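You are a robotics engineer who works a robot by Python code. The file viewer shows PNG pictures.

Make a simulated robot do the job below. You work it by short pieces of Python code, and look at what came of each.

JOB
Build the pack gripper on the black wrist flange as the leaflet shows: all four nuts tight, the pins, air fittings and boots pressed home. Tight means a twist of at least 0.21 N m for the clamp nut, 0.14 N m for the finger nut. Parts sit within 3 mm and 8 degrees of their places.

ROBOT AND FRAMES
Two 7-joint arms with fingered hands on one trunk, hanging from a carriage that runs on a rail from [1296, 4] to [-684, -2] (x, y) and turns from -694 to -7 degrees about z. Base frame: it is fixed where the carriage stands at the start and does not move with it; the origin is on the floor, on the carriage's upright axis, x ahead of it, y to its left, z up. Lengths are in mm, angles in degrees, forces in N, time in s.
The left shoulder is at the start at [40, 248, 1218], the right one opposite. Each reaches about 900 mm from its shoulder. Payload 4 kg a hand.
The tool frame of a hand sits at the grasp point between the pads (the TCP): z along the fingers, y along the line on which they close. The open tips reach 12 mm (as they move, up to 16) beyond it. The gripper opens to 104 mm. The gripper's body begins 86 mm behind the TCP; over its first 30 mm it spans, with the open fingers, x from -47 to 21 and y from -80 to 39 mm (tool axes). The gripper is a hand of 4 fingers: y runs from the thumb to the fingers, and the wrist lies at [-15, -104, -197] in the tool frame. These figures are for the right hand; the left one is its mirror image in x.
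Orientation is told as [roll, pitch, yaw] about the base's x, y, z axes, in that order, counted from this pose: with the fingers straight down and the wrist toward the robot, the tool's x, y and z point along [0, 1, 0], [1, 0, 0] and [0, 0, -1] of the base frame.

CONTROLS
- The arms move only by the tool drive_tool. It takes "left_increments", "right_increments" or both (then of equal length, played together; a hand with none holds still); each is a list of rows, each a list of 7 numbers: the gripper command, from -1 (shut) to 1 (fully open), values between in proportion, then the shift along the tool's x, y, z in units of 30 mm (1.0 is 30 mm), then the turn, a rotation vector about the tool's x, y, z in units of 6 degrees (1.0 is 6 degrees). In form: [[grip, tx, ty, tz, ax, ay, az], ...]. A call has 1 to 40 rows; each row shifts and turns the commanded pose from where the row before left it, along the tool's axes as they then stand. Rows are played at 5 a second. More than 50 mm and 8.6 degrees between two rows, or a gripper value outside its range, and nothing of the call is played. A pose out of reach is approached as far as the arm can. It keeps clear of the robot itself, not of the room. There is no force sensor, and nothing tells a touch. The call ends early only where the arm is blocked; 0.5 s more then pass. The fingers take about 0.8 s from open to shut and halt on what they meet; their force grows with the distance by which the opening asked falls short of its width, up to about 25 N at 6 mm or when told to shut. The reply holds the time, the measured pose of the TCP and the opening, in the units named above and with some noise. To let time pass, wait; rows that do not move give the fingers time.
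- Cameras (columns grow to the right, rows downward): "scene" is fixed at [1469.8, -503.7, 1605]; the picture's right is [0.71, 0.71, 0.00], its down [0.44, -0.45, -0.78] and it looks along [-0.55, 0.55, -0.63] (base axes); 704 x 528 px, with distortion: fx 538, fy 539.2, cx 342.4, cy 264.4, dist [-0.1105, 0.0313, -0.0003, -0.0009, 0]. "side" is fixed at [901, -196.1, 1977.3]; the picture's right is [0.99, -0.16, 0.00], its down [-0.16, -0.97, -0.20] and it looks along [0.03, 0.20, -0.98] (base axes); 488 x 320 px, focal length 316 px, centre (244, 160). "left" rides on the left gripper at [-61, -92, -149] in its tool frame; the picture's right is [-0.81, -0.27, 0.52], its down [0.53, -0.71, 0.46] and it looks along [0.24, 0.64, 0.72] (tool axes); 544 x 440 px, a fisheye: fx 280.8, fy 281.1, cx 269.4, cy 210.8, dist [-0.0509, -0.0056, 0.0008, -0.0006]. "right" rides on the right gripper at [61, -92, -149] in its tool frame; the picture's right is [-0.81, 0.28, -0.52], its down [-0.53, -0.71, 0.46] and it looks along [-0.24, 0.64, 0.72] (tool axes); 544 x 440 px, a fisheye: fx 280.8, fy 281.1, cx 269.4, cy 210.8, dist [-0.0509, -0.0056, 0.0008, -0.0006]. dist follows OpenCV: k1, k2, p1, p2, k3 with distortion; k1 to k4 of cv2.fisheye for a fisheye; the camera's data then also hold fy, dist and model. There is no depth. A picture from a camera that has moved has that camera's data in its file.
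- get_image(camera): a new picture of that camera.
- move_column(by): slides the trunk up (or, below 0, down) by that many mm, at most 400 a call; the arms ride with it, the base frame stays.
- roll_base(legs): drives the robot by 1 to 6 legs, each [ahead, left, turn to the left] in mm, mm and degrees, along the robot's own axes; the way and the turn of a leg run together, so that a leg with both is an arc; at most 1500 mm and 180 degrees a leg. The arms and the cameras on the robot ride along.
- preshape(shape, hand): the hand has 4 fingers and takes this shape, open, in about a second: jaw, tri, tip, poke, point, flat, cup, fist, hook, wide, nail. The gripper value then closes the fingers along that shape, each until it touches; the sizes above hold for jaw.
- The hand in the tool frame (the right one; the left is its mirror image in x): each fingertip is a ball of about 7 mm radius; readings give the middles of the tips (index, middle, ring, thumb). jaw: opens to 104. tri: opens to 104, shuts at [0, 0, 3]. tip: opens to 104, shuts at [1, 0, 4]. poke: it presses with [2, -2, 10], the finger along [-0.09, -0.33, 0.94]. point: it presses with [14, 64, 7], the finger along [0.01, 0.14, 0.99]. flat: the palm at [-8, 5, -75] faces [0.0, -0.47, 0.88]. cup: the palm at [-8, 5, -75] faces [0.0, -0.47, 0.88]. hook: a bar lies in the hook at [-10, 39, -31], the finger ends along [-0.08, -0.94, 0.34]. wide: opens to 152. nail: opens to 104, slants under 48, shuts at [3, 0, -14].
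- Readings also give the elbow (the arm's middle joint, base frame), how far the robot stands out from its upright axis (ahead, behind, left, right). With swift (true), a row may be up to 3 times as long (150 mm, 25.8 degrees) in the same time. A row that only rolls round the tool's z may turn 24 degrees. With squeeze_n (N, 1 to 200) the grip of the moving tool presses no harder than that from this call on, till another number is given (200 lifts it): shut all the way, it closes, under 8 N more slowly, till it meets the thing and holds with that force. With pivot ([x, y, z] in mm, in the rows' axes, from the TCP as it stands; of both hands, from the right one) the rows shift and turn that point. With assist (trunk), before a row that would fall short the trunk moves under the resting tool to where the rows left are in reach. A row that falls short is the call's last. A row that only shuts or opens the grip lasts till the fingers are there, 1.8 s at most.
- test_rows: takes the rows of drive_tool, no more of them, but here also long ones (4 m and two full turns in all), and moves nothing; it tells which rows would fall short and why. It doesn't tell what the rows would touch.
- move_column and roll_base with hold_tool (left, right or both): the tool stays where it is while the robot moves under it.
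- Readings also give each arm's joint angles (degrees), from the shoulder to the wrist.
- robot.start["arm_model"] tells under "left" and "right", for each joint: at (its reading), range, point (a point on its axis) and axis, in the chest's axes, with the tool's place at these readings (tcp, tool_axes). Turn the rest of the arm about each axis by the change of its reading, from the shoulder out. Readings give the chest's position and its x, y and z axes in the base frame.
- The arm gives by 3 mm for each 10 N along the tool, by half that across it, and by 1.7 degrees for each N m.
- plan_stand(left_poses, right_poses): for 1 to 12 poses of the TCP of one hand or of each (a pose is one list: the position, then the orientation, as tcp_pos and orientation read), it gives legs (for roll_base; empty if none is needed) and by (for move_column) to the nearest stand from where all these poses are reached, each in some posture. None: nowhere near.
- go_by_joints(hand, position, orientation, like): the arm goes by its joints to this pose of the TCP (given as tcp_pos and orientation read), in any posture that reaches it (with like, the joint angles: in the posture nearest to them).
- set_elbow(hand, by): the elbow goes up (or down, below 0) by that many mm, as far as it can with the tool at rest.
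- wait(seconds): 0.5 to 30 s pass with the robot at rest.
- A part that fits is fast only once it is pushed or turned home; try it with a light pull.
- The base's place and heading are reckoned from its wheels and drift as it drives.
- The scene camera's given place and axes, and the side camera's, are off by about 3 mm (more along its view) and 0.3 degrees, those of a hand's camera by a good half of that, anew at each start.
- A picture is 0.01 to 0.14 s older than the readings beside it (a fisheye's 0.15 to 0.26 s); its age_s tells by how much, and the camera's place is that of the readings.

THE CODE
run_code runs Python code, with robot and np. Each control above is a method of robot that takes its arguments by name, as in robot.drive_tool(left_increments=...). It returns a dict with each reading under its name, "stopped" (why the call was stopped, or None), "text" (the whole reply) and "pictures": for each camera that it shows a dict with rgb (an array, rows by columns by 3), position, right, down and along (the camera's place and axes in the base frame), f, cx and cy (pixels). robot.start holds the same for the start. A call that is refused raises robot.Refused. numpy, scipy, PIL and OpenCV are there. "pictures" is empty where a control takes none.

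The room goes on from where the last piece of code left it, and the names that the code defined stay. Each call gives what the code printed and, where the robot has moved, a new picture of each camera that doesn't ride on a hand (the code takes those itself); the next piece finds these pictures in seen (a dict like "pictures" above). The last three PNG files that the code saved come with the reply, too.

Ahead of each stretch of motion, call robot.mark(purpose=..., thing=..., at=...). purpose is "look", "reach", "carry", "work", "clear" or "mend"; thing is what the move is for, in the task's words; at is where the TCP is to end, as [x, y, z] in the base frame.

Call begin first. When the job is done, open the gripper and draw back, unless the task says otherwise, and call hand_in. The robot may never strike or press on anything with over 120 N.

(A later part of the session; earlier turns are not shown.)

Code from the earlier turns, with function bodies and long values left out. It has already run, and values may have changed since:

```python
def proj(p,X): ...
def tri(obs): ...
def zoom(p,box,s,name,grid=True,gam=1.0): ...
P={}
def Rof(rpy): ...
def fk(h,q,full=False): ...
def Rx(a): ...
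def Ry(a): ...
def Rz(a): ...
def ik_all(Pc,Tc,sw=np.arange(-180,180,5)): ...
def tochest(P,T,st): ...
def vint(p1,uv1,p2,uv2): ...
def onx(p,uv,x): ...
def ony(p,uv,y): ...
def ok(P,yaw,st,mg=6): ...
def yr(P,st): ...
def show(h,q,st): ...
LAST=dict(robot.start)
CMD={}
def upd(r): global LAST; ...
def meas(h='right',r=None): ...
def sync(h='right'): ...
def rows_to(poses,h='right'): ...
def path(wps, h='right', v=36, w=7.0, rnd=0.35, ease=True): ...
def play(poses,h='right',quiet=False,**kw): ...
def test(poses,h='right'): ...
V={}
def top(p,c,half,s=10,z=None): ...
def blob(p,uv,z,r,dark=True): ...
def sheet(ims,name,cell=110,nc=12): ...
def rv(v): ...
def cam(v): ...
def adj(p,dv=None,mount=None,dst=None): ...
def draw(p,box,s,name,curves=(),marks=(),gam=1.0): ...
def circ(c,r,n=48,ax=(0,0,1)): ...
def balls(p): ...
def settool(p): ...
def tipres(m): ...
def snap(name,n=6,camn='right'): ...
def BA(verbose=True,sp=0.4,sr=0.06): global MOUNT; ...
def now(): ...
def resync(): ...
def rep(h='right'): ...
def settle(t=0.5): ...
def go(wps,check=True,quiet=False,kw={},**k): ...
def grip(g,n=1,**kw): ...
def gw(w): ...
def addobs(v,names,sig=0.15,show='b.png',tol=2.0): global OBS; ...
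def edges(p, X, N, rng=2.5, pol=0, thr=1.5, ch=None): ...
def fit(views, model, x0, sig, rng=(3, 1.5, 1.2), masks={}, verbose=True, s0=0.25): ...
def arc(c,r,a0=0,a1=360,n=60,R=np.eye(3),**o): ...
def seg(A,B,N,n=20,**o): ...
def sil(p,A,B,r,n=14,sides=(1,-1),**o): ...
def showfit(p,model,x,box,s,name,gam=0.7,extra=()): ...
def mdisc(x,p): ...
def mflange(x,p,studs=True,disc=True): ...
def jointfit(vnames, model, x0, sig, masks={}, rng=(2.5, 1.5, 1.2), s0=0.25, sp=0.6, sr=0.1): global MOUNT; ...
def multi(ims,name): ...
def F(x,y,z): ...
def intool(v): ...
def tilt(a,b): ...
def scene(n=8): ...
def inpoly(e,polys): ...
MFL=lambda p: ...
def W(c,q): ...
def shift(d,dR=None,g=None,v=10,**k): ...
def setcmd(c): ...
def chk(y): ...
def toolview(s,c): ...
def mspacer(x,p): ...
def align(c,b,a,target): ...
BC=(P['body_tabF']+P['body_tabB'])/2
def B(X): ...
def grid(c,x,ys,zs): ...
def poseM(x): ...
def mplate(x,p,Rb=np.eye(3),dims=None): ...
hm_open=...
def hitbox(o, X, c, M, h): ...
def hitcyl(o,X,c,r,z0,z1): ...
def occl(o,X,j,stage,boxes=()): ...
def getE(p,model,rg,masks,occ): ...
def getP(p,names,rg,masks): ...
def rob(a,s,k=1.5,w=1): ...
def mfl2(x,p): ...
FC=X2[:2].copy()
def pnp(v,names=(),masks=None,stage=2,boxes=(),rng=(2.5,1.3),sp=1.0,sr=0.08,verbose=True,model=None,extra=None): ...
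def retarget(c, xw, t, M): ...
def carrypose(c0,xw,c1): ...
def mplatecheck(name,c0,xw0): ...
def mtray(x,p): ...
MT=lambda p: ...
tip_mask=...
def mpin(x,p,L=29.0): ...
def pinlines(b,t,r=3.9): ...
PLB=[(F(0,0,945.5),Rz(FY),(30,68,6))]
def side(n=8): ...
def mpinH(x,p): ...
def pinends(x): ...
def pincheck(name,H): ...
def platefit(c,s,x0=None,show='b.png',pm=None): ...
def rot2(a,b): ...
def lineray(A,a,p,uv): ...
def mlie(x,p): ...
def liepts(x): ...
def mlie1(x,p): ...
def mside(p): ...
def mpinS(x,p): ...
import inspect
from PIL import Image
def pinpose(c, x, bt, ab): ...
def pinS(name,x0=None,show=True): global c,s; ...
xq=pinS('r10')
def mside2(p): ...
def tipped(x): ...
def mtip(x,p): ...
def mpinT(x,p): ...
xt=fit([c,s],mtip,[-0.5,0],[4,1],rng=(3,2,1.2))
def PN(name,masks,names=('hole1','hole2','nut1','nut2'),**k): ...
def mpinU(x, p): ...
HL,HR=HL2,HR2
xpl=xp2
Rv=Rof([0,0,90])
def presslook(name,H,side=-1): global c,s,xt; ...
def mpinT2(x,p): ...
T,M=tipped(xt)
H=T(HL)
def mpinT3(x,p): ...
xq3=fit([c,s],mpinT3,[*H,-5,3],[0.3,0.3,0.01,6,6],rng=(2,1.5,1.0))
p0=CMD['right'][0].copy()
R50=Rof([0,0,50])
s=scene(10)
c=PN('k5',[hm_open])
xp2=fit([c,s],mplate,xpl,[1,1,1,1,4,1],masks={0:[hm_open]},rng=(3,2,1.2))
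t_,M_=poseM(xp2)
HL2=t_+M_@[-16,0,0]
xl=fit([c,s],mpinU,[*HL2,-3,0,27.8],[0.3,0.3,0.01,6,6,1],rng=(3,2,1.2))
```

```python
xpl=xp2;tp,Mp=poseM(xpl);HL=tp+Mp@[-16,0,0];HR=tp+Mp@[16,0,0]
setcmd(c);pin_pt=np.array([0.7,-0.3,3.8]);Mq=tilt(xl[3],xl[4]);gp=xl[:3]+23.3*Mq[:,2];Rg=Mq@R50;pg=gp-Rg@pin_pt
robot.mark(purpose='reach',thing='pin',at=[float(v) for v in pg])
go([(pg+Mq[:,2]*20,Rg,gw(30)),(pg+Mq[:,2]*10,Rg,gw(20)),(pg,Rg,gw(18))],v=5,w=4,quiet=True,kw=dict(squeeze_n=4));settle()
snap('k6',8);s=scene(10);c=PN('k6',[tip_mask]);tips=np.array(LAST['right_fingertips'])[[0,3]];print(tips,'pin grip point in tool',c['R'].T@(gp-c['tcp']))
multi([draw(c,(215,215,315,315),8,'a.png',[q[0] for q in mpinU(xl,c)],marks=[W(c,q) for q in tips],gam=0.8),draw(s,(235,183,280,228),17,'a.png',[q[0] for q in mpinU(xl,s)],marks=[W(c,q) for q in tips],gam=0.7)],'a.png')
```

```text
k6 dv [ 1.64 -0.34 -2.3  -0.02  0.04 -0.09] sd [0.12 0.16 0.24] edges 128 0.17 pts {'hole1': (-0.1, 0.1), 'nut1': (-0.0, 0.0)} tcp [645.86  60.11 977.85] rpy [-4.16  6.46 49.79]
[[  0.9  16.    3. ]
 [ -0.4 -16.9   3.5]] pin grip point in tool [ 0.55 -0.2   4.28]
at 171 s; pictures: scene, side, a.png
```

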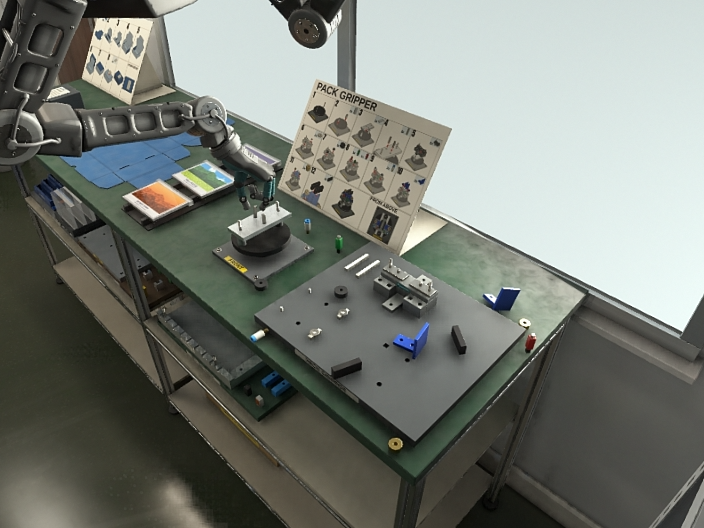

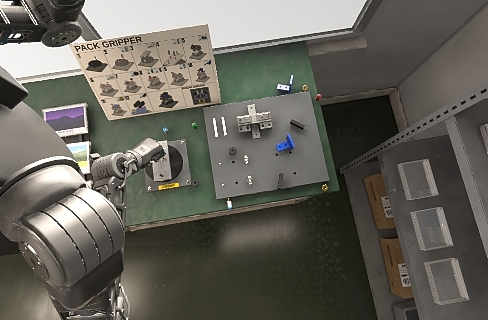

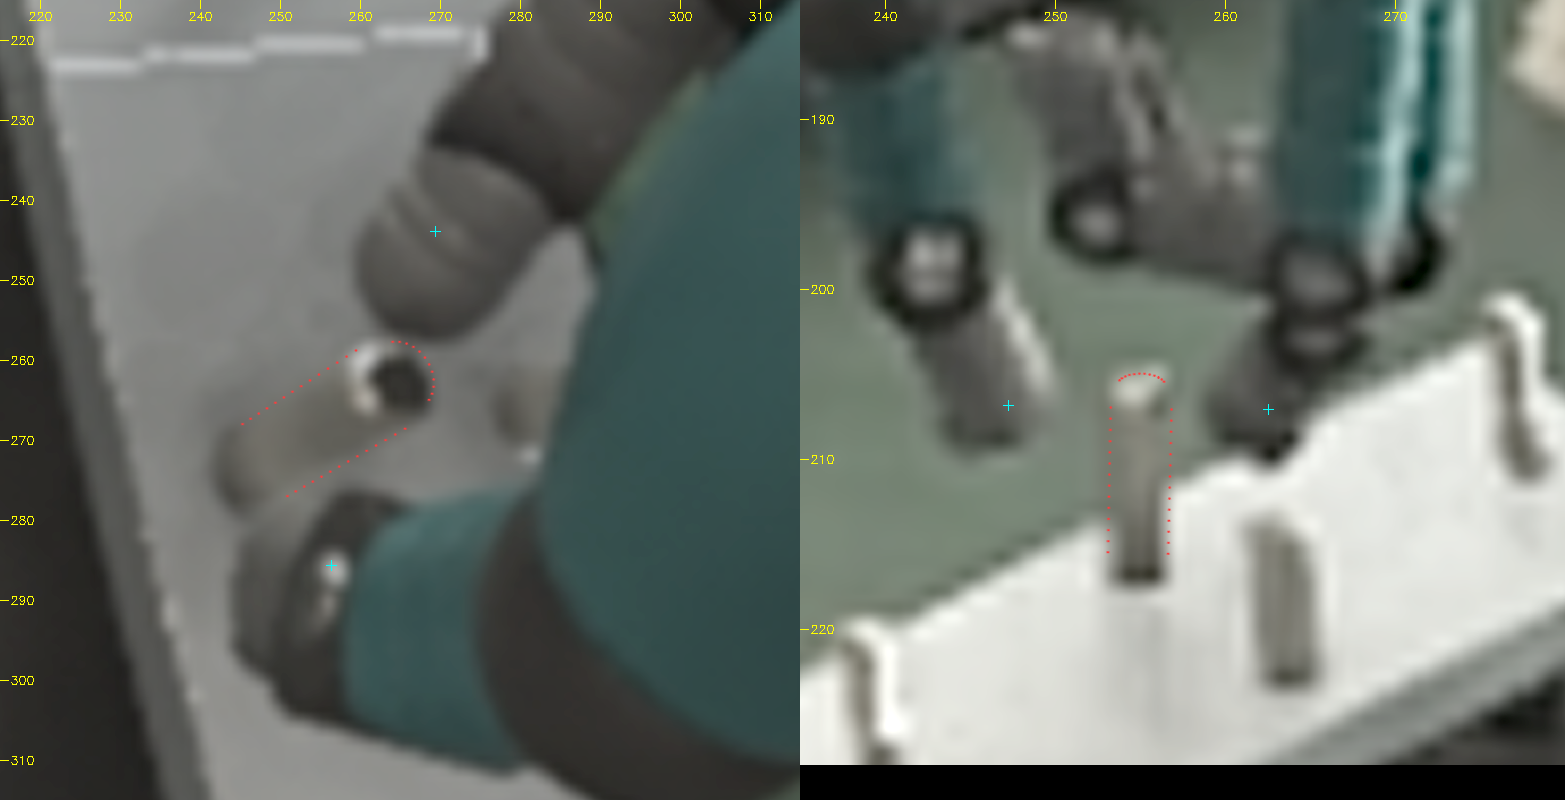

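```python
shift(-0.8*Mq[:,2],g=-1,kw=dict(squeeze_n=4));grip(-1,1,squeeze_n=4)
robot.mark(purpose='work',thing='pin',at=[641.,56.5,969.])
p0,R0,_=CMD['right'];base=xl[:3].copy()
T,M=tipped([-7.9,0.0]);H=T(HL);a_=M[:,2]
dR=M@Mq.T
p1=H+dR@(p0-base);R1=dR@R0
ym=R1[:,1]
go([(p1-1.2*a_-0.5*ym,R1,-1)],v=3,w=3,quiet=True);settle()
def pinlook(name):
    global c,s,xt,xq
    snap(name,8);s=scene(10);c=PN(name,[tip_mask]);tips=np.array(LAST['right_fingertips'])[[0,3]];print('tips',tips,'give',c['tcp']-CMD['right'][0])
    def mt(x,p):
        T,M=tipped(x);L=lambda a:T(tp+Mp@np.array(a,float))
        return [seg(L([28,-60,0]),L([28,60,0]),M@[1,0,0],30,pol=-1,thr=3),seg(L([-28,-60,0]),L([-28,60,0]),M@[-1,0,0],30,pol=-1,thr=3),seg(L([-26,-66,0]),L([26,-66,0]),M@[0,-1,0],20,pol=-1,thr=3),seg(L([-26,66,0]),L([26,66,0]),M@[0,1,0],20,pol=-1,thr=3)]
    xt=fit([c,s],mt,[-7,0],[5,1],rng=(4,2,1.2),masks={0:[tip_mask]});T,M=tipped(xt);H=T(HL)
    mid=W(c,tips.mean(0));print('pinch in plate frame',M.T@(mid-H))
    def mp(x,p):
        t=np.array(x[:3]);M=tilt(x[3],x[4]);a=M[:,2];top_=t+x[5]*a
        if 'tcp' in p: return sil(p,t+1*a,t+12*a,3.85,10,pol=1)+[arc(top_,2.6,0,360,24,M,pol=1,thr=6)]
        return sil(p,t+2*a,t+12*a,3.85,10,thr=3)
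    tw=W(c,pinlook.top);d=tw-H
    xq=fit([c,s],mp,[*H,-np.degrees(d[1]/d[2]),np.degrees(d[0]/d[2]),np.linalg.norm(d)],[0.3,0.3,0.01,3,3,1.5],rng=(2,1.2));tw=xq[:3]+xq[5]*tilt(xq[3],xq[4])[:,2];pinlook.top=c['R'].T@(tw-c['tcp']);print('top in tool',pinlook.top)
    multi([draw(c,(215,215,315,315),8,'a.png',[q[0] for q in mp(xq,c)+mt(xt,c)],marks=[W(c,q) for q in tips],gam=0.8),draw(s,(235,183,280,228),17,'a.png',[q[0] for q in mp(xq,s)+mt(xt,s)],marks=[W(c,q) for q in tips],gam=0.7)],'a.png')
pinlook.top=np.array([0.55,-0.2,-1.2]);pinlook('k7')
```

```text
k7 dv [-0.06 -0.55 -0.57 -0.04 -0.02  0.05] sd [0.11 0.16 0.22] edges 144 0.17 pts {'hole1': (-0.1, 0.0), 'nut1': (0.3, -1.1)} tcp [640.5   57.06 975.66] rpy [-5.94 -5.04 50.12]
tips [[ 0.8  8.4  3.1]
 [ 0.  -9.   2.2]] give [-0.08  1.08  1.23]
fit [-4.65 -0.45] sd [0.31 0.15] n [6, 30, 0, 18, 30, 29, 20, 18] med|r| [0.57, 0.11, None, 0.47, 0.06, 0.06, 0.42, 0.18]
pinch in plate frame [-1.45  0.5  23.22]
fit [643.69  56.22 949.94  -2.05  -8.78  27.72] sd [0.27 0.18 0.01 0.79 1.71 1.19] n [4, 10, 10, 5, 6] med|r| [0.29, 0.51, 0.32, 1.03, 0.19]
top in tool [ 0.71 -0.41 -1.79]
at 175 s; pictures: scene, side, a.png
```

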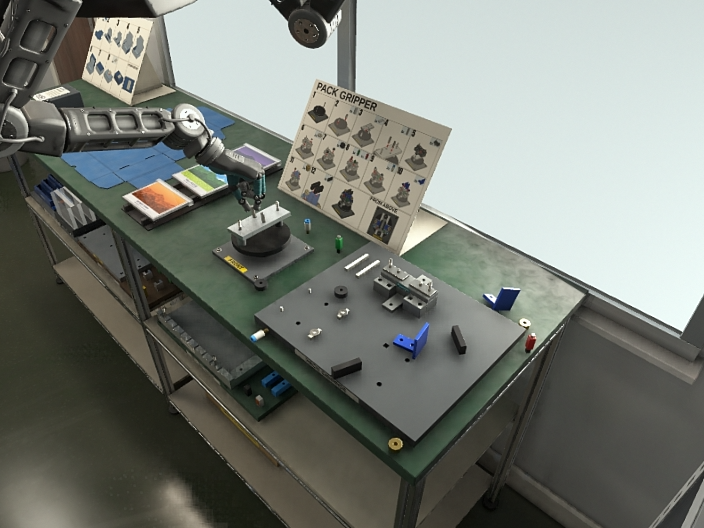

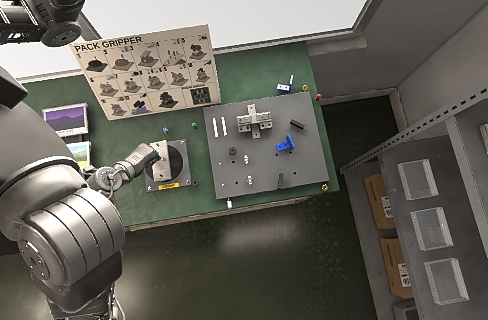

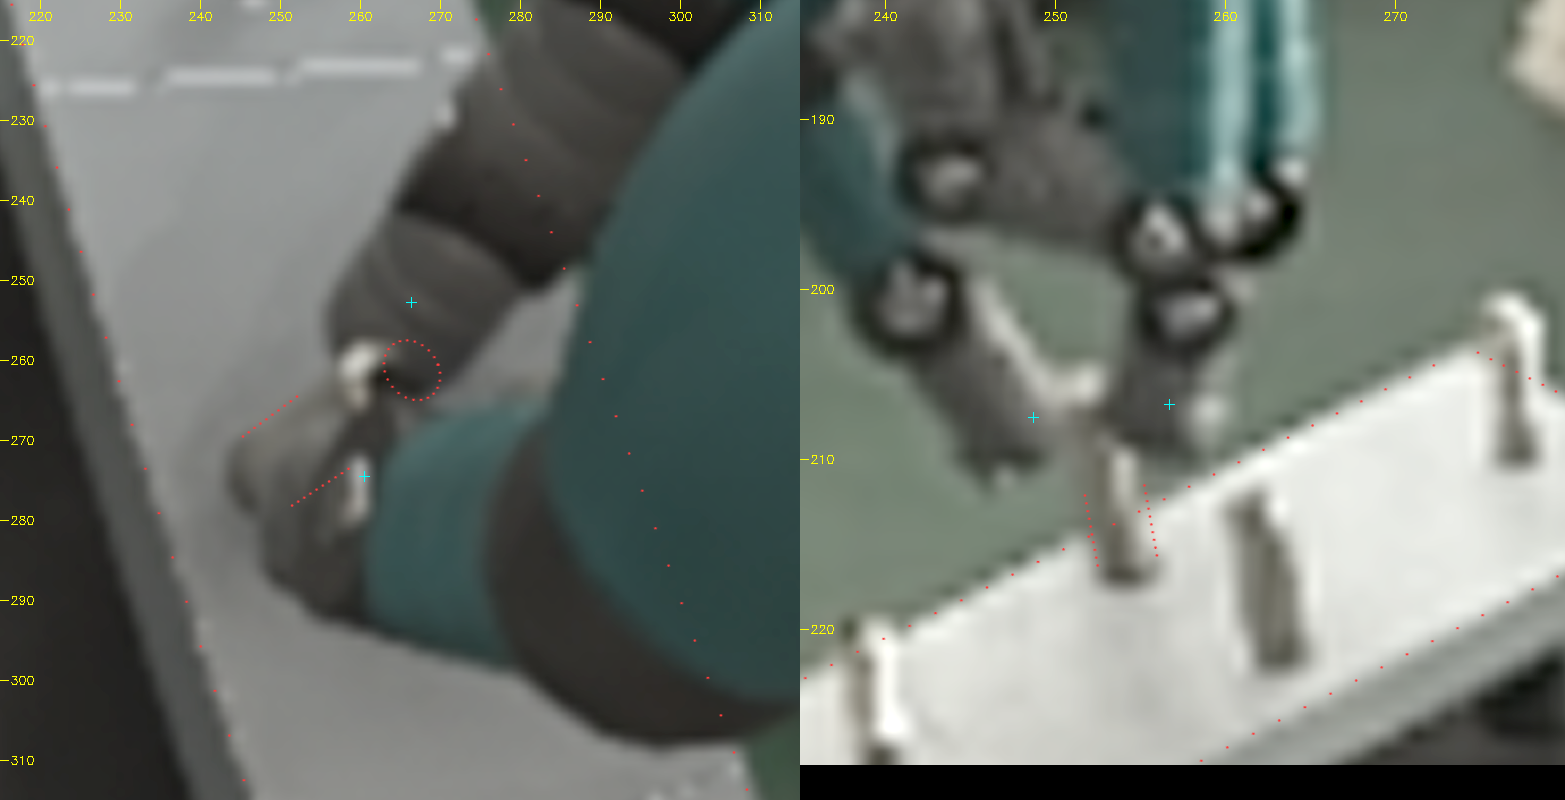

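```python
p0,R1,_=CMD['right'];ym=R1[:,1]
play([(p0,R1,-1),(p0-1.5*a_-0.7*ym+[0,-0.3,0],R1,-1),(p0-3*a_-1.3*ym+[0,-0.4,0],R1,-1),(p0-4.5*a_-1.3*ym+[0,-0.4,0],R1,-1),(p0-6*a_-1.3*ym+[0,-0.4,0],R1,-1)],quiet=True,squeeze_n=9);settle()
pinlook('k8')
```

```text
k8 dv [ 1.62  1.67 -1.62  0.    0.03  0.02] sd [0.11 0.15 0.21] edges 145 0.14 pts {'hole1': (-0.1, -0.0), 'nut1': (-0.1, -1.4)} tcp [640.15  57.21 972.38] rpy [-5.76 -5.21 50.23]
tips [[ 0.8  8.4  3.1]
 [ 0.  -9.   2.2]] give [-0.43  2.62  4.01]
fit [-7.7  -0.12] sd [0.34 0.16] n [5, 28, 0, 18, 30, 28, 20, 18] med|r| [0.86, 0.18, None, 0.79, 0.1, 0.14, 0.48, 0.21]
pinch in plate frame [-0.79  0.66 20.44]
fit [643.63  56.11 949.54  -2.3  -13.37  24.13] sd [0.26 0.17 0.01 1.   1.82 1.14] n [3, 10, 6, 4, 5] med|r| [0.42, 0.15, 0.14, 1.03, 0.08]
top in tool [ 1.43 -1.39 -0.9 ]
at 177 s; pictures: scene, side, a.png
```

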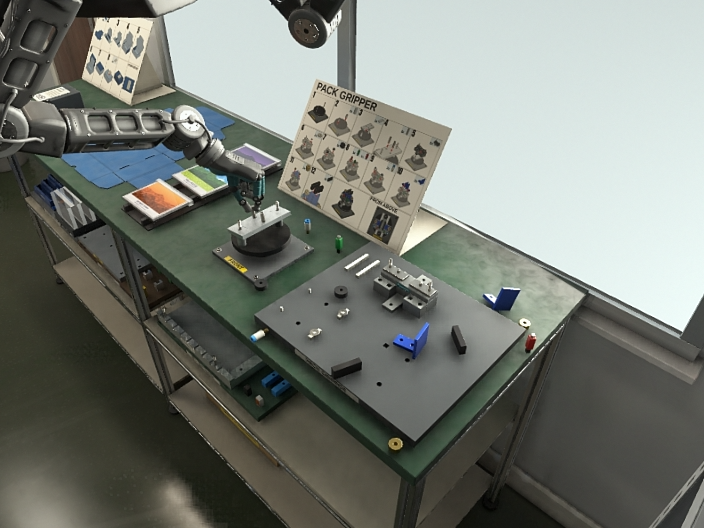

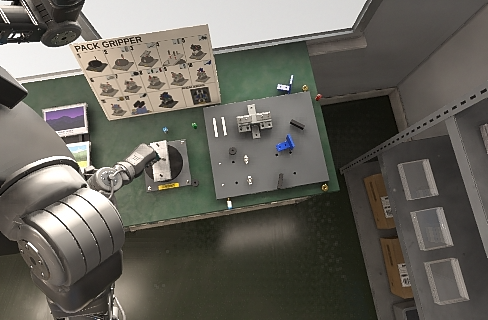

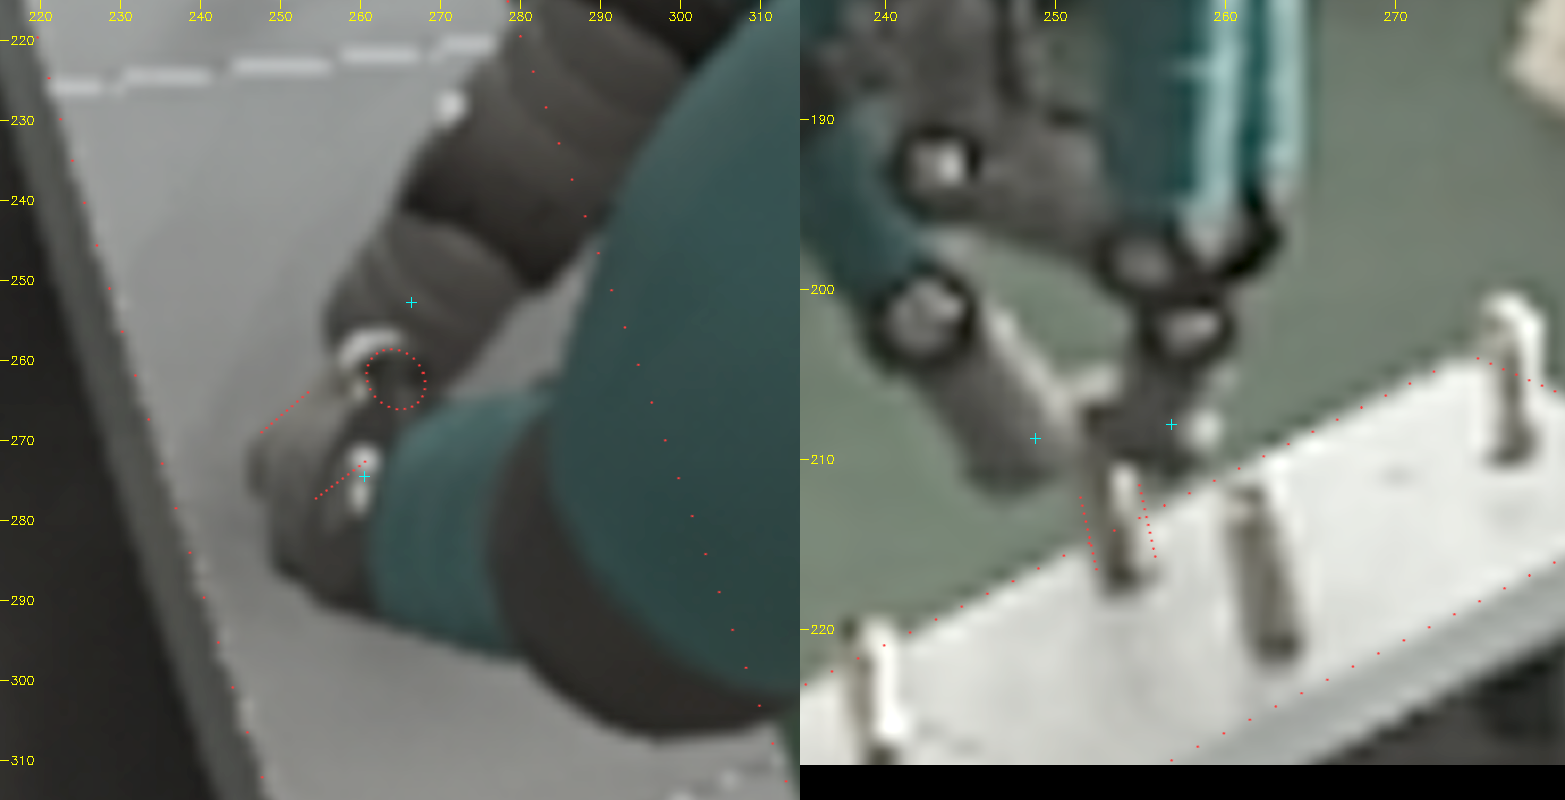

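```python
T,M=tipped(xt);H=T(HL);s=scene(30);sd_=side(20);c8=c
cand=[(circ(H+M[:,2]*h,2.6,16),col) for h,col in((28,(255,0,0)),(25,(0,255,0)))]
multi([draw(s,(244,198,262,220),36,'a.png',cand,gam=0.8),draw(c,(248,248,276,276),28,'a.png',cand,gam=0.6)],'a.png')
multi([zoom(V[k],(250,250,274,274),24,'b.png',gam=0.6) for k in('k6','k7','k8')],'b.png')
print(c['R'].T@(H+M[:,2]*28-c['tcp']))
```

```text
[-0.61 -0.26 -4.91]
at 177 s; pictures: a.png, b.png
```

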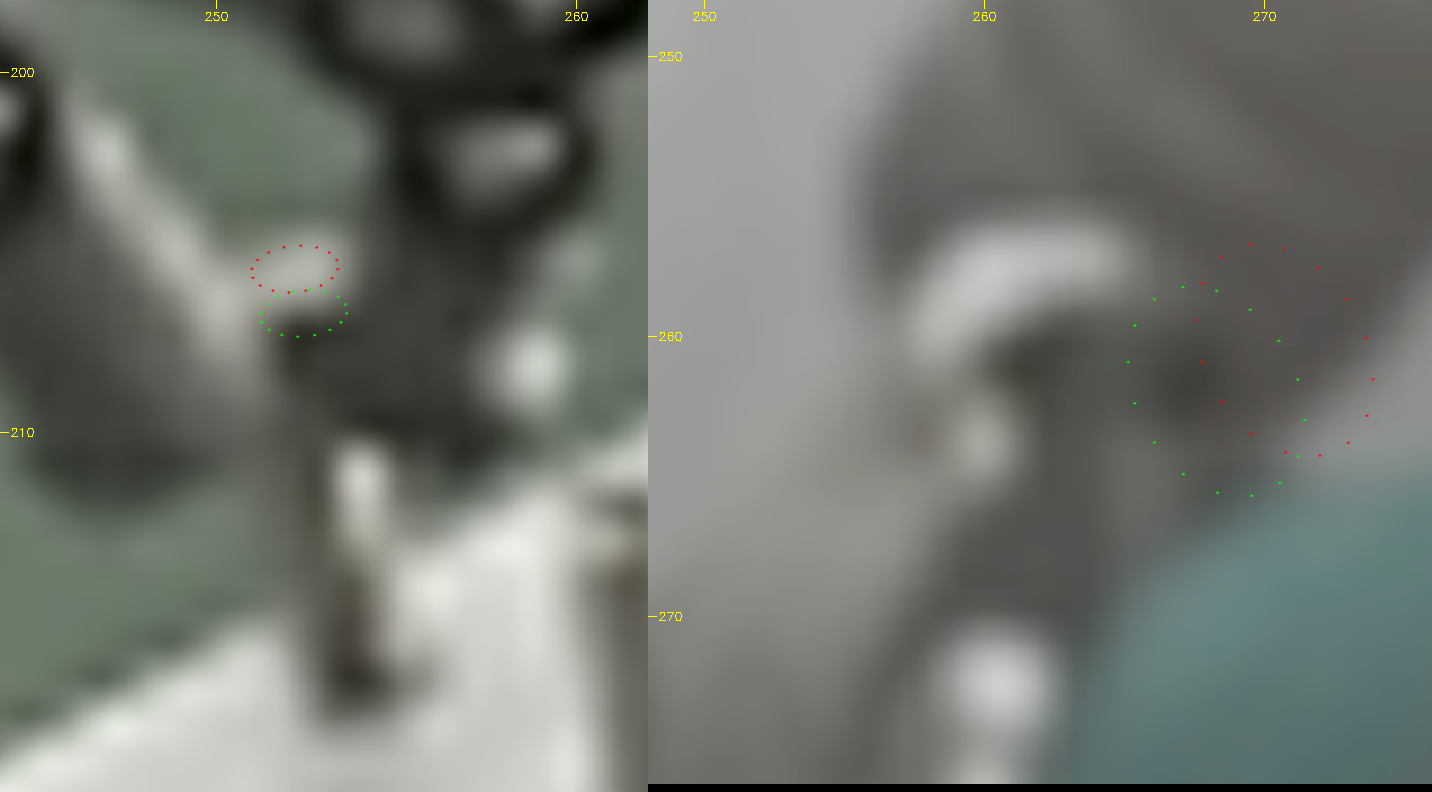

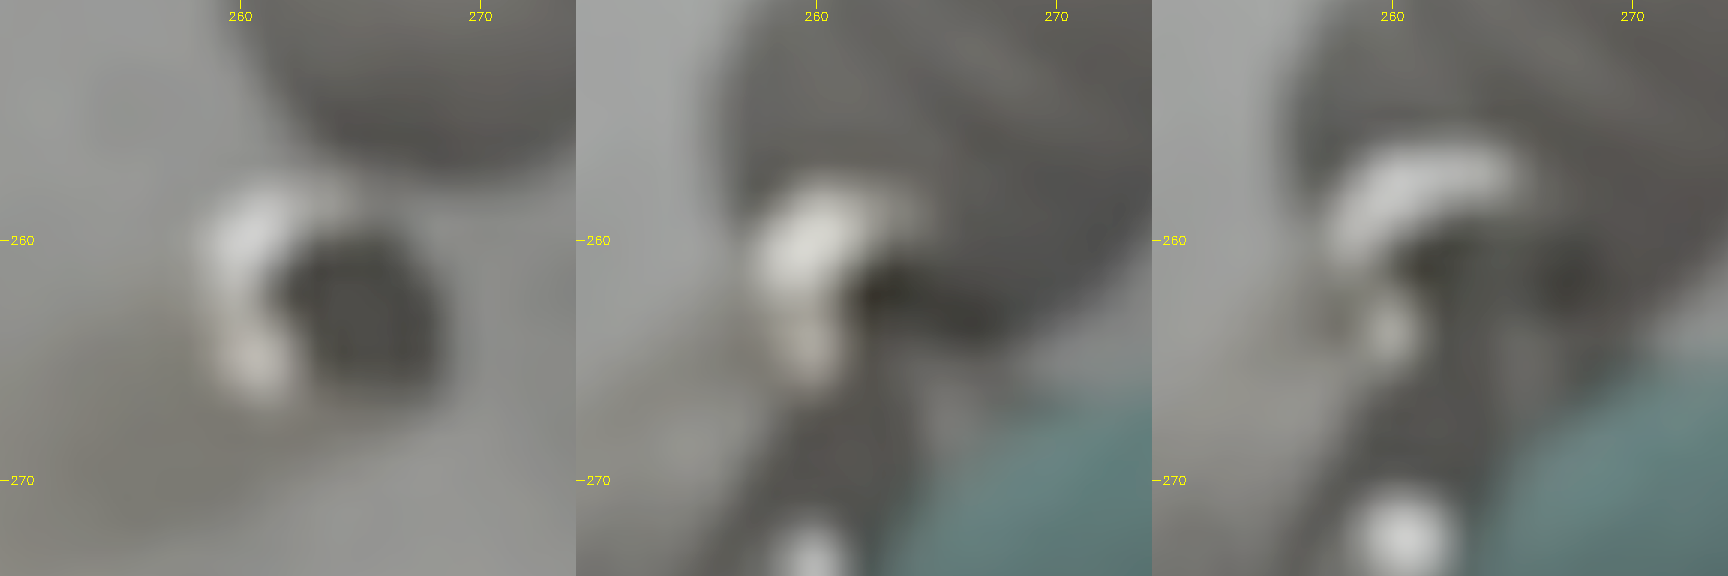

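```python
for uh,us in(((264.6,261.9),(252.2,205.6)),((264.6,261.9),(252.2,206.0))):
    X=tri([(c,uh),(s,us)]);X=X[0] if isinstance(X,tuple) else X;print(X,M.T@(X-H),c['R'].T@(X-c['tcp']))
print(proj(cam('k6'),xl[:3]+xl[5]*Mq[:,2]),proj(s,xl[:3]+xl[5]*Mq[:,2]))
```

```text
[637.23  57.63 974.68] [-2.88  1.04 25.76] [ 2.26 -1.34 -2.68]
[637.62  57.51 974.07] [-2.58  0.92 25.11] [ 1.95 -1.23 -2.02]
[[265.7  261.68]] [[255.08 205.36]]
at 177 s; pictures: none, as the robot has not moved
```

```python
X,_=tri([(c,(265.4,260.2)),(s,(252.2,205.2))]);e=M.T@(X-H);print(e,_)
d=-M@np.array([e[0],e[1],0])*0.9
p0,R1,_=CMD['right'];s8=s
play([(p0+d*0.4,R1,-1),(p0+d*0.8,R1,-1),(p0+d,R1,-1),(p0+d-1.0*a_,R1,-1)],quiet=True);settle()
pinlook.top=c['R'].T@(X-c['tcp']);pinlook('k9');T,M=tipped(xt);H=T(HL);s=scene(20)
cand=[(circ(H+M[:,2]*h,2.6,16),col) for h,col in((28,(255,0,0)),(25,(0,255,0)),(22,(0,255,255)))]
multi([draw(s,(244,198,268,224),30,'b.png',cand,gam=0.8),draw(c,(248,248,276,276),28,'b.png',cand,gam=0.6)],'b.png')
```

```text
[-2.78  1.51 26.78] [array([ 0.1, -0.6]), array([-0.1,  0.2])]
k9 dv [ 1.33 -0.25 -0.12  0.01  0.02 -0.04] sd [0.11 0.15 0.19] edges 145 0.13 pts {'hole1': (-0.1, 0.0), 'nut1': (0.0, -0.8)} tcp [642.02  56.01 972.13] rpy [-5.78 -5.08 50.26]
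tips [[ 0.8  8.4  3.1]
 [ 0.  -9.   2.2]] give [-1.17  2.78  4.42]
fit [-7.5  -0.07] sd [0.3  0.14] n [6, 30, 0, 15, 30, 28, 20, 17] med|r| [0.5, 0.27, None, 0.95, 0.12, 0.09, 0.46, 0.21]
pinch in plate frame [ 0.88 -0.55 19.93]
fit [643.59  56.18 949.56  -0.96  -9.73  27.11] sd [0.27 0.18 0.01 0.78 1.68 1.2 ] n [4, 6, 7, 7, 5] med|r| [0.12, 0.62, 0.13, 0.49, 0.23]
top in tool [ 2.28 -1.08 -4.51]
at 178 s; pictures: scene, side, a.png, b.png
```

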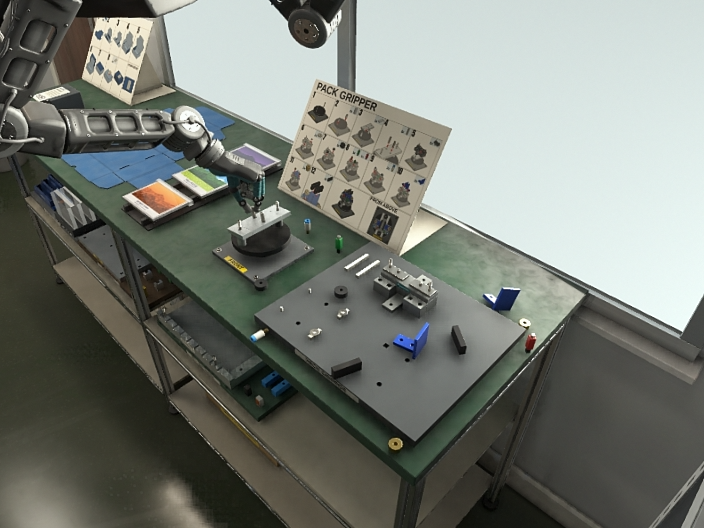

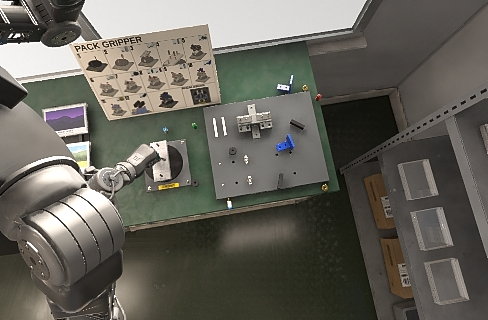

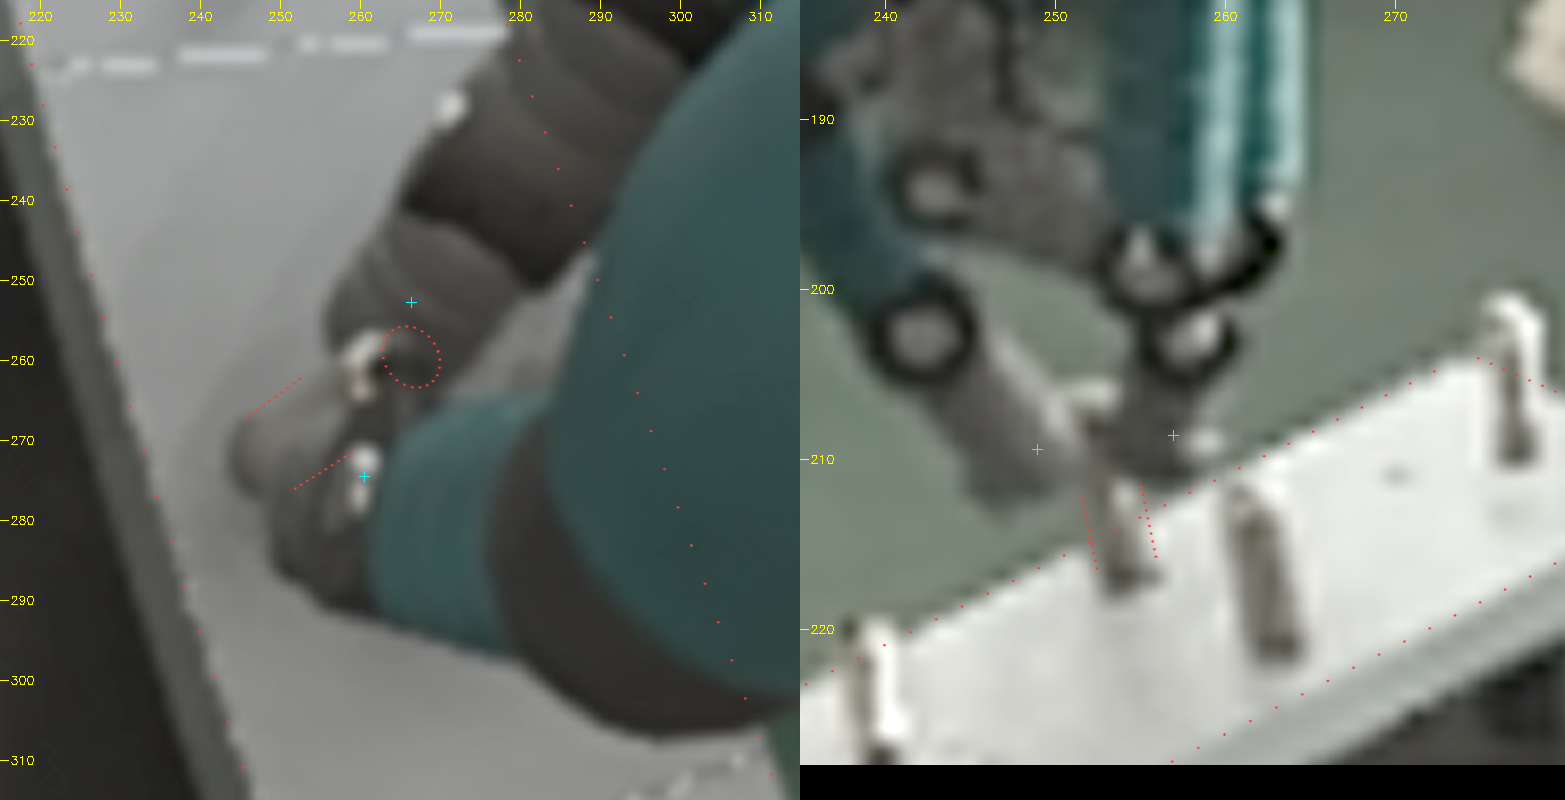

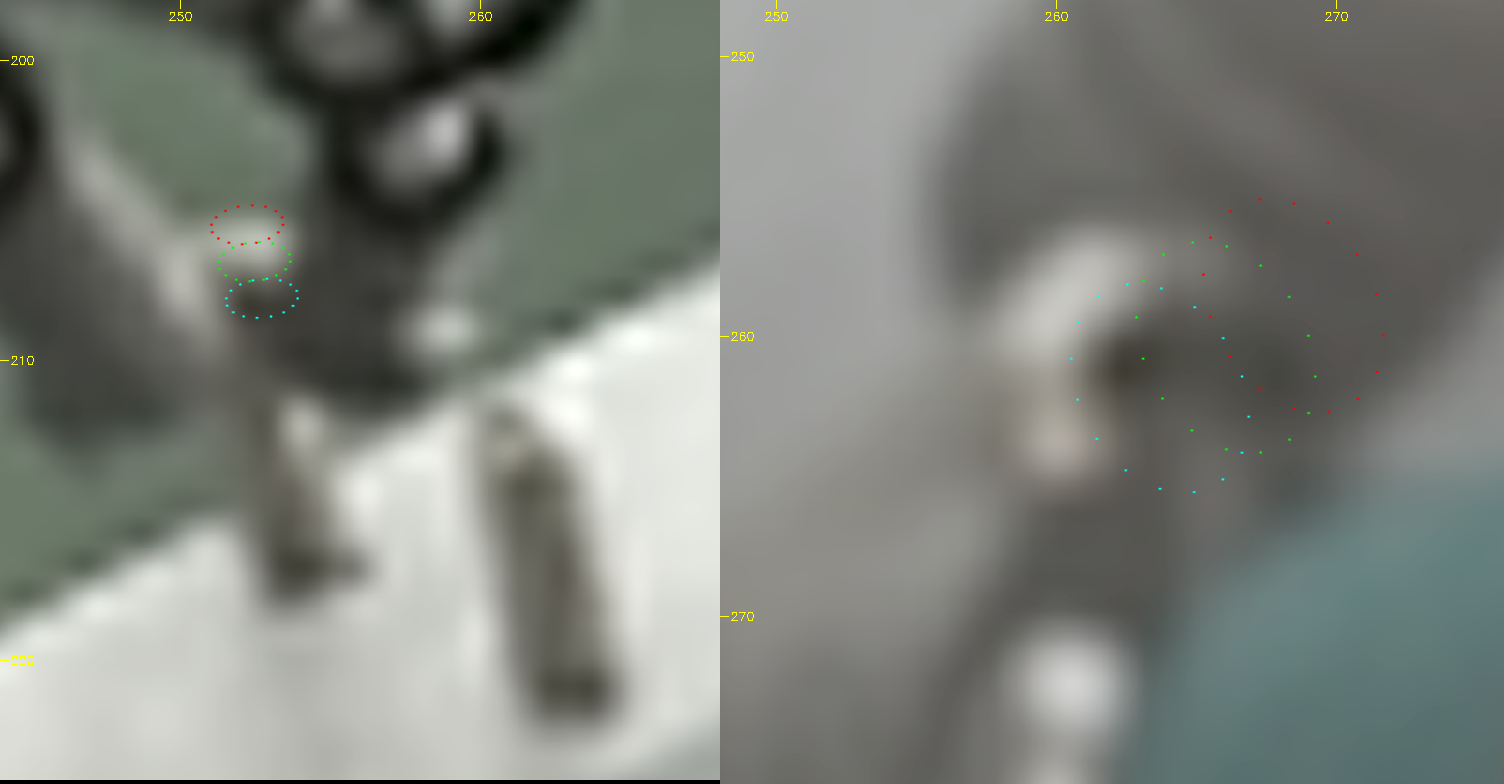

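```python
p0,R1,_=CMD['right'];d=M@np.array([0.8,-0.4,0]);ym=R1[:,1]
play([(p0+d,R1,-1),(p0+d-1.0*a_-0.3*ym,R1,-1),(p0+d-2*a_-0.5*ym,R1,-1),(p0+d-3*a_-0.6*ym,R1,-1)],quiet=True,squeeze_n=11);settle()
def pinlook2(name):
    global s,T,M,H
    pinlook(name);T,M=tipped(xt);H=T(HL);s=scene(20)
    cand=[(circ(H+M[:,2]*h,2.6,16),col) for h,col in((28,(255,0,0)),(25,(0,255,0)),(22,(0,255,255)))]
    multi([draw(s,(244,198,268,224),30,'a.png',cand,gam=0.8),draw(c,(248,248,276,276),28,'a.png',cand,gam=0.6)],'a.png')
pinlook2('k10')
```

```text
k10 dv [ 1.48 -0.59 -1.13 -0.03  0.02 -0.01] sd [0.11 0.15 0.21] edges 145 0.14 pts {'hole1': (0.0, 0.0), 'nut1': (-0.2, -0.3)} tcp [643.76  54.77 969.2 ] rpy [-5.68 -5.19 50.28]
tips [[  2.8   7.9   4.1]
 [  1.3 -10.1   3.4]] give [-0.26  2.39  4.41]
fit [-7.84 -0.  ] sd [0.32 0.15] n [6, 30, 0, 7, 30, 28, 20, 17] med|r| [0.55, 0.22, None, 0.13, 0.09, 0.1, 0.46, 0.22]
pinch in plate frame [ 0.51 -1.32 15.74]
fit [643.64  56.12 949.52   4.66  -6.57  24.38] sd [0.27 0.18 0.01 1.14 1.92 1.04] n [6, 9, 7, 8, 9] med|r| [0.7, 0.12, 0.2, 0.36, 0.18]
top in tool [ 1.36 -1.93 -4.81]
at 180 s; pictures: scene, side, a.png
```

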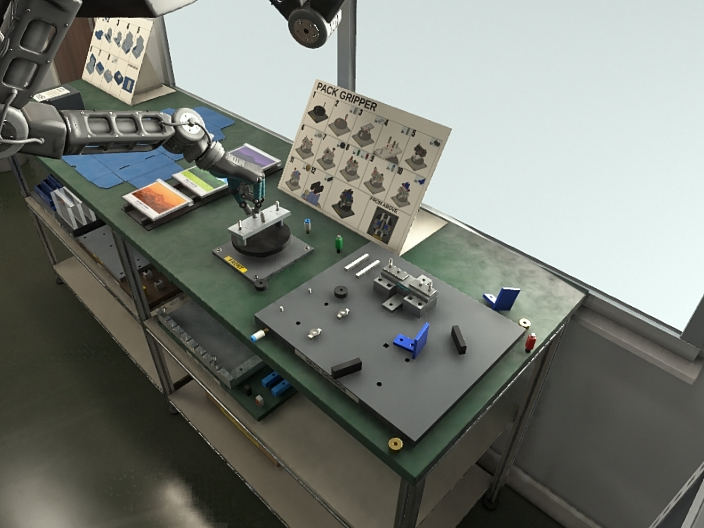

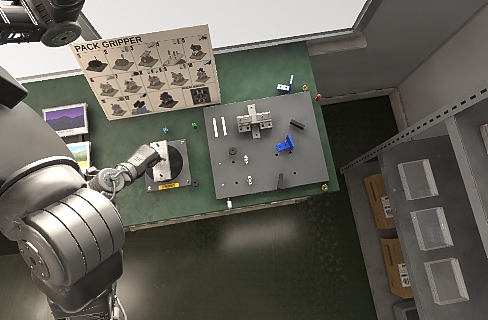

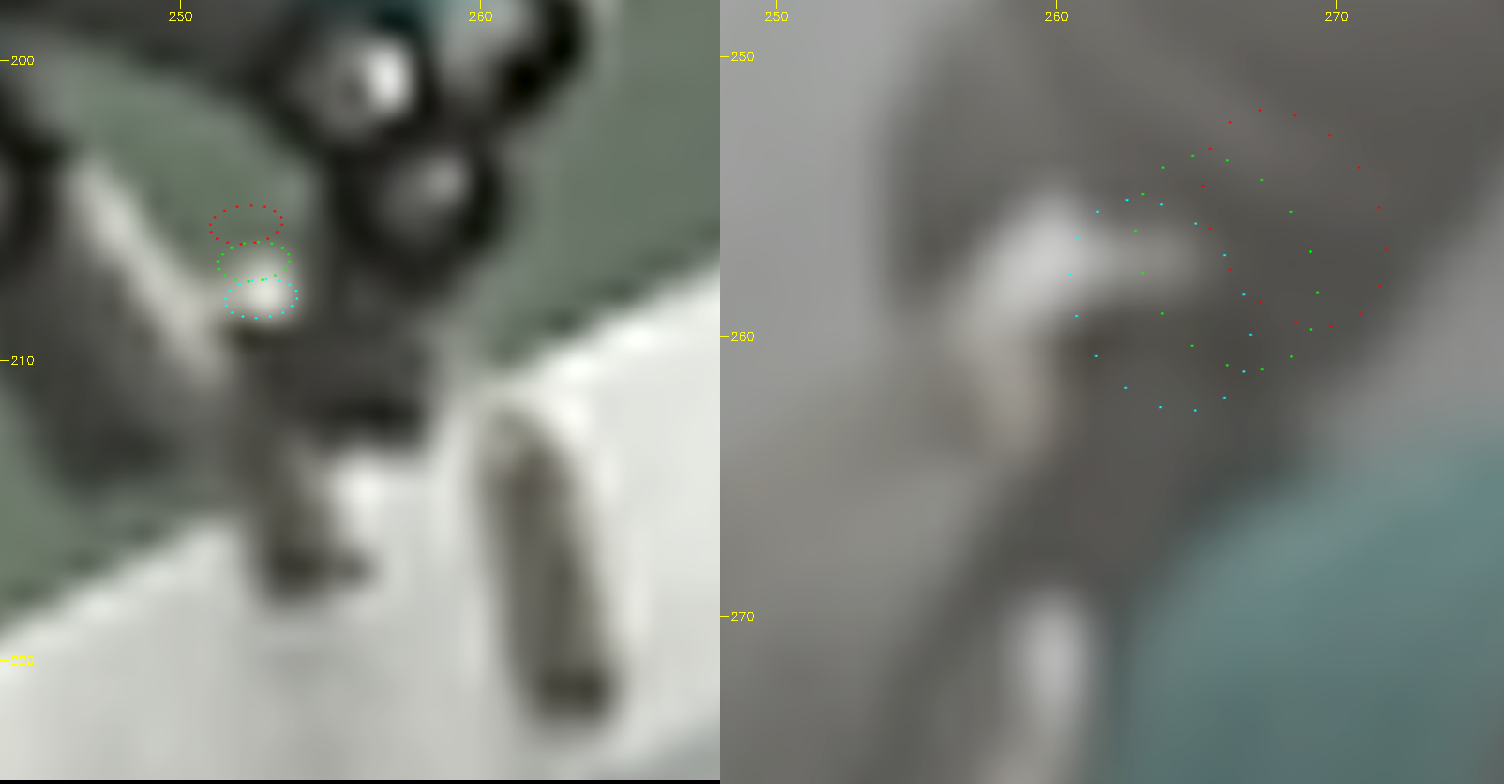

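```python
p0,R1,_=CMD['right'];d=M@np.array([-0.3,0.5,0]);ym=R1[:,1]
play([(p0+d*0.5-1.3*a_,R1,-1),(p0+d-2.7*a_-0.4*ym,R1,-1),(p0+d-4*a_-0.9*ym,R1,-1)],quiet=True);settle()
pinlook2('k11')
```

```text
k11 dv [ 0.3   0.48 -1.29  0.01  0.03 -0.03] sd [0.1  0.14 0.19] edges 145 0.12 pts {'hole1': (-0.0, 0.1), 'nut1': (-0.2, -0.6)} tcp [643.84  55.01 967.13] rpy [-5.72 -5.26 50.16]
tips [[ 2.9  7.6  4.2]
 [ 0.8 -9.1  1.5]] give [0.14 2.82 6.42]
fit [-8.02  0.1 ] sd [0.32 0.15] n [6, 29, 0, 11, 30, 24, 20, 18] med|r| [0.44, 0.2, None, 1.11, 0.13, 0.08, 0.46, 0.24]
pinch in plate frame [ 0.68 -0.95 14.61]
fit [643.67  56.5  949.49   4.43  -6.25  22.95] sd [0.28 0.18 0.01 0.92 1.96 1.08] n [5, 7, 8, 9, 10] med|r| [0.3, 0.21, 0.46, 0.63, 0.35]
top in tool [ 1.34 -1.44 -5.41]
at 181 s; pictures: scene, side, a.png
```

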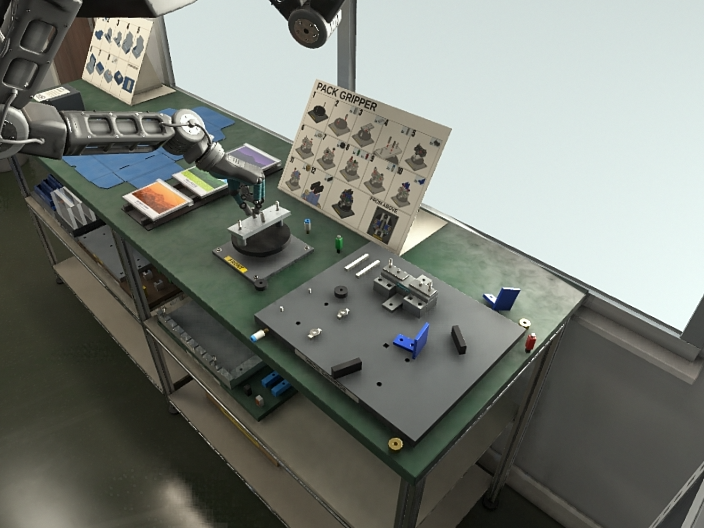

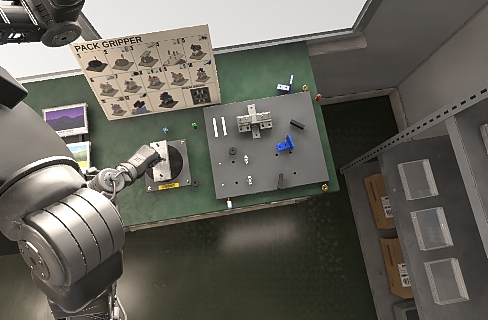

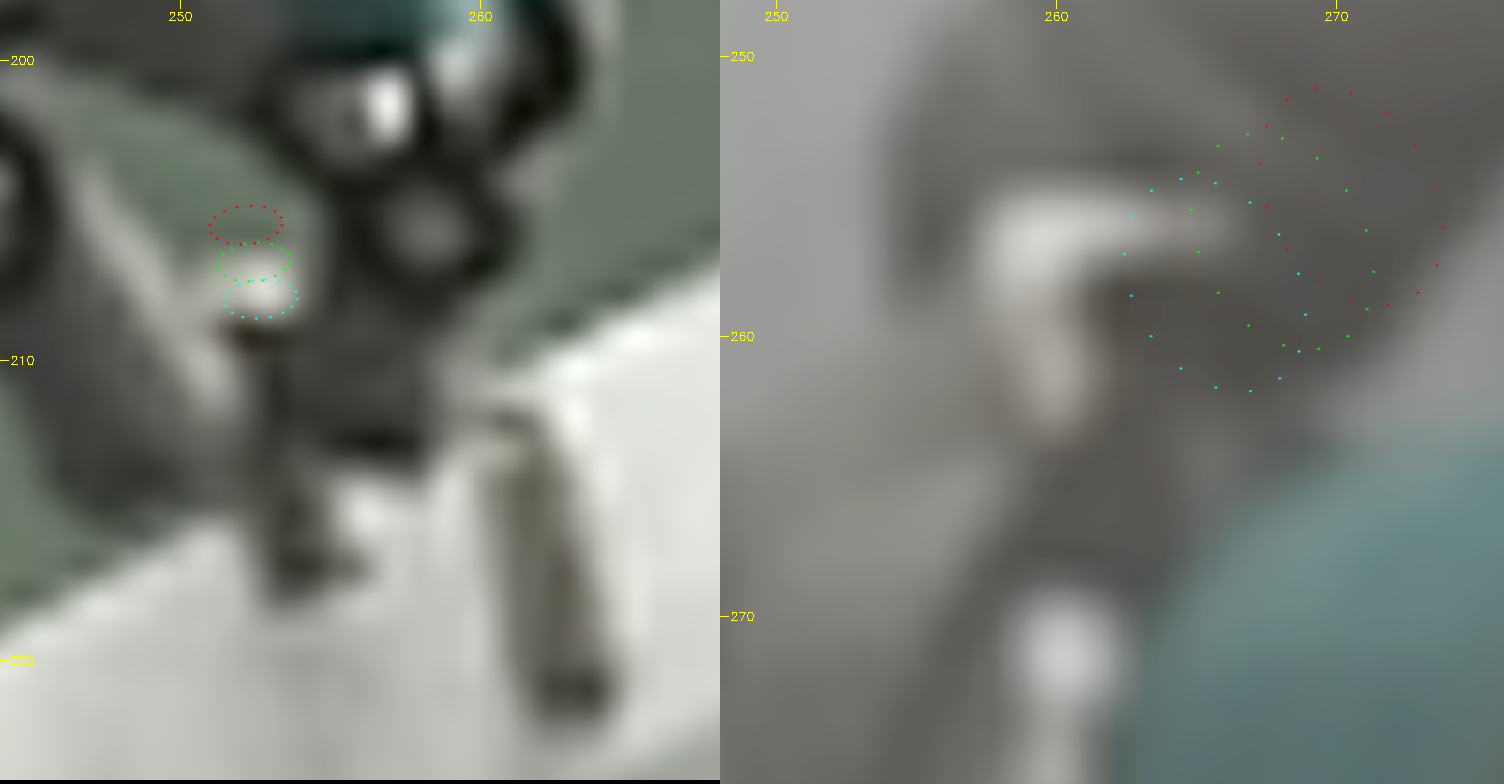

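```python
p0,R1,_=CMD['right'];pt=c['tcp']+1.2*a_
piv=np.array([FC[0]-9,FC[1],940.5]);Mi=Ry(8.0);pl=piv+Mi@(pt-piv);Rl=Mi@R1
robot.mark(purpose='clear',thing='pin',at=[float(v) for v in pl+[0,0,30]])
play([((p0+pt)/2,R1,-1),(pt-0.8*a_,R1,-1),((pt+pl)/2,Ry(4)@R1,-1),(pl,Rl,-1)],quiet=True,squeeze_n=4)
play([(pl,Rl,gw(14)),(pl+[0,0,1],Rl,gw(22)),(pl+[0,0,10],Rl,gw(24))],quiet=True,squeeze_n=20)
Rv=Rof([0,0,90]);ph=np.array([BC[0],BC[1],980.])
robot.mark(purpose='reach',thing='gripper body',at=[float(BC[0]),float(BC[1]),906.])
go([(pl+[0,0,38],Rl,gw(30)),(np.array([720,75,1015.]),Rof([0,0,58]),gw(50)),(ph,Rv,1)],v=36,quiet=True)
upd(robot.preshape(shape='tri',hand='right'));CMD['right'][2]=1.0
settle();snap('b1',8);s=scene(12);rep()
Image.fromarray(V['b1']['rgb']).resize((1088,880),Image.LANCZOS).save('a.png')
draw(s,(225,190,300,240),14,'b.png',[(circ(H_+[0,0,22],2.6,12),(255,0,0)) for H_ in (HL,HR)],gam=0.8);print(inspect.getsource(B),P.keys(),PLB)
```

```text
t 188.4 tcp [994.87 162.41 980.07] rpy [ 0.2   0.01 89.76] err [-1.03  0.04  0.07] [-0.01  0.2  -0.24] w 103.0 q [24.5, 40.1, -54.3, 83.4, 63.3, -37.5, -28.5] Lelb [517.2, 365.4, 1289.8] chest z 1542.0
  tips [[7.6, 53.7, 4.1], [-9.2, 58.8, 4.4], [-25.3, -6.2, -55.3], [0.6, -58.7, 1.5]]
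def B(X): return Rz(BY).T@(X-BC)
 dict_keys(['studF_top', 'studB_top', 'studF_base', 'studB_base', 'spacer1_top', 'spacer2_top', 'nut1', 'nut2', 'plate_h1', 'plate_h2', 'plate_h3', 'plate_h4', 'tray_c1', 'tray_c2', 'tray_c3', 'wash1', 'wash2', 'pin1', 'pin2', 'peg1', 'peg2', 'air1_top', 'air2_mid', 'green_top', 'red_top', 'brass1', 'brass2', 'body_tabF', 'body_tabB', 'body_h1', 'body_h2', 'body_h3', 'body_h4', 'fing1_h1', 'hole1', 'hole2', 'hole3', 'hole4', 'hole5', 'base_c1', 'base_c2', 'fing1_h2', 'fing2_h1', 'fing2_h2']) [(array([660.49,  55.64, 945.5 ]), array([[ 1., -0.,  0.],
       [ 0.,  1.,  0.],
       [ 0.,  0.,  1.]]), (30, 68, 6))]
at 188 s; pictures: scene, side, a.png, b.png
```

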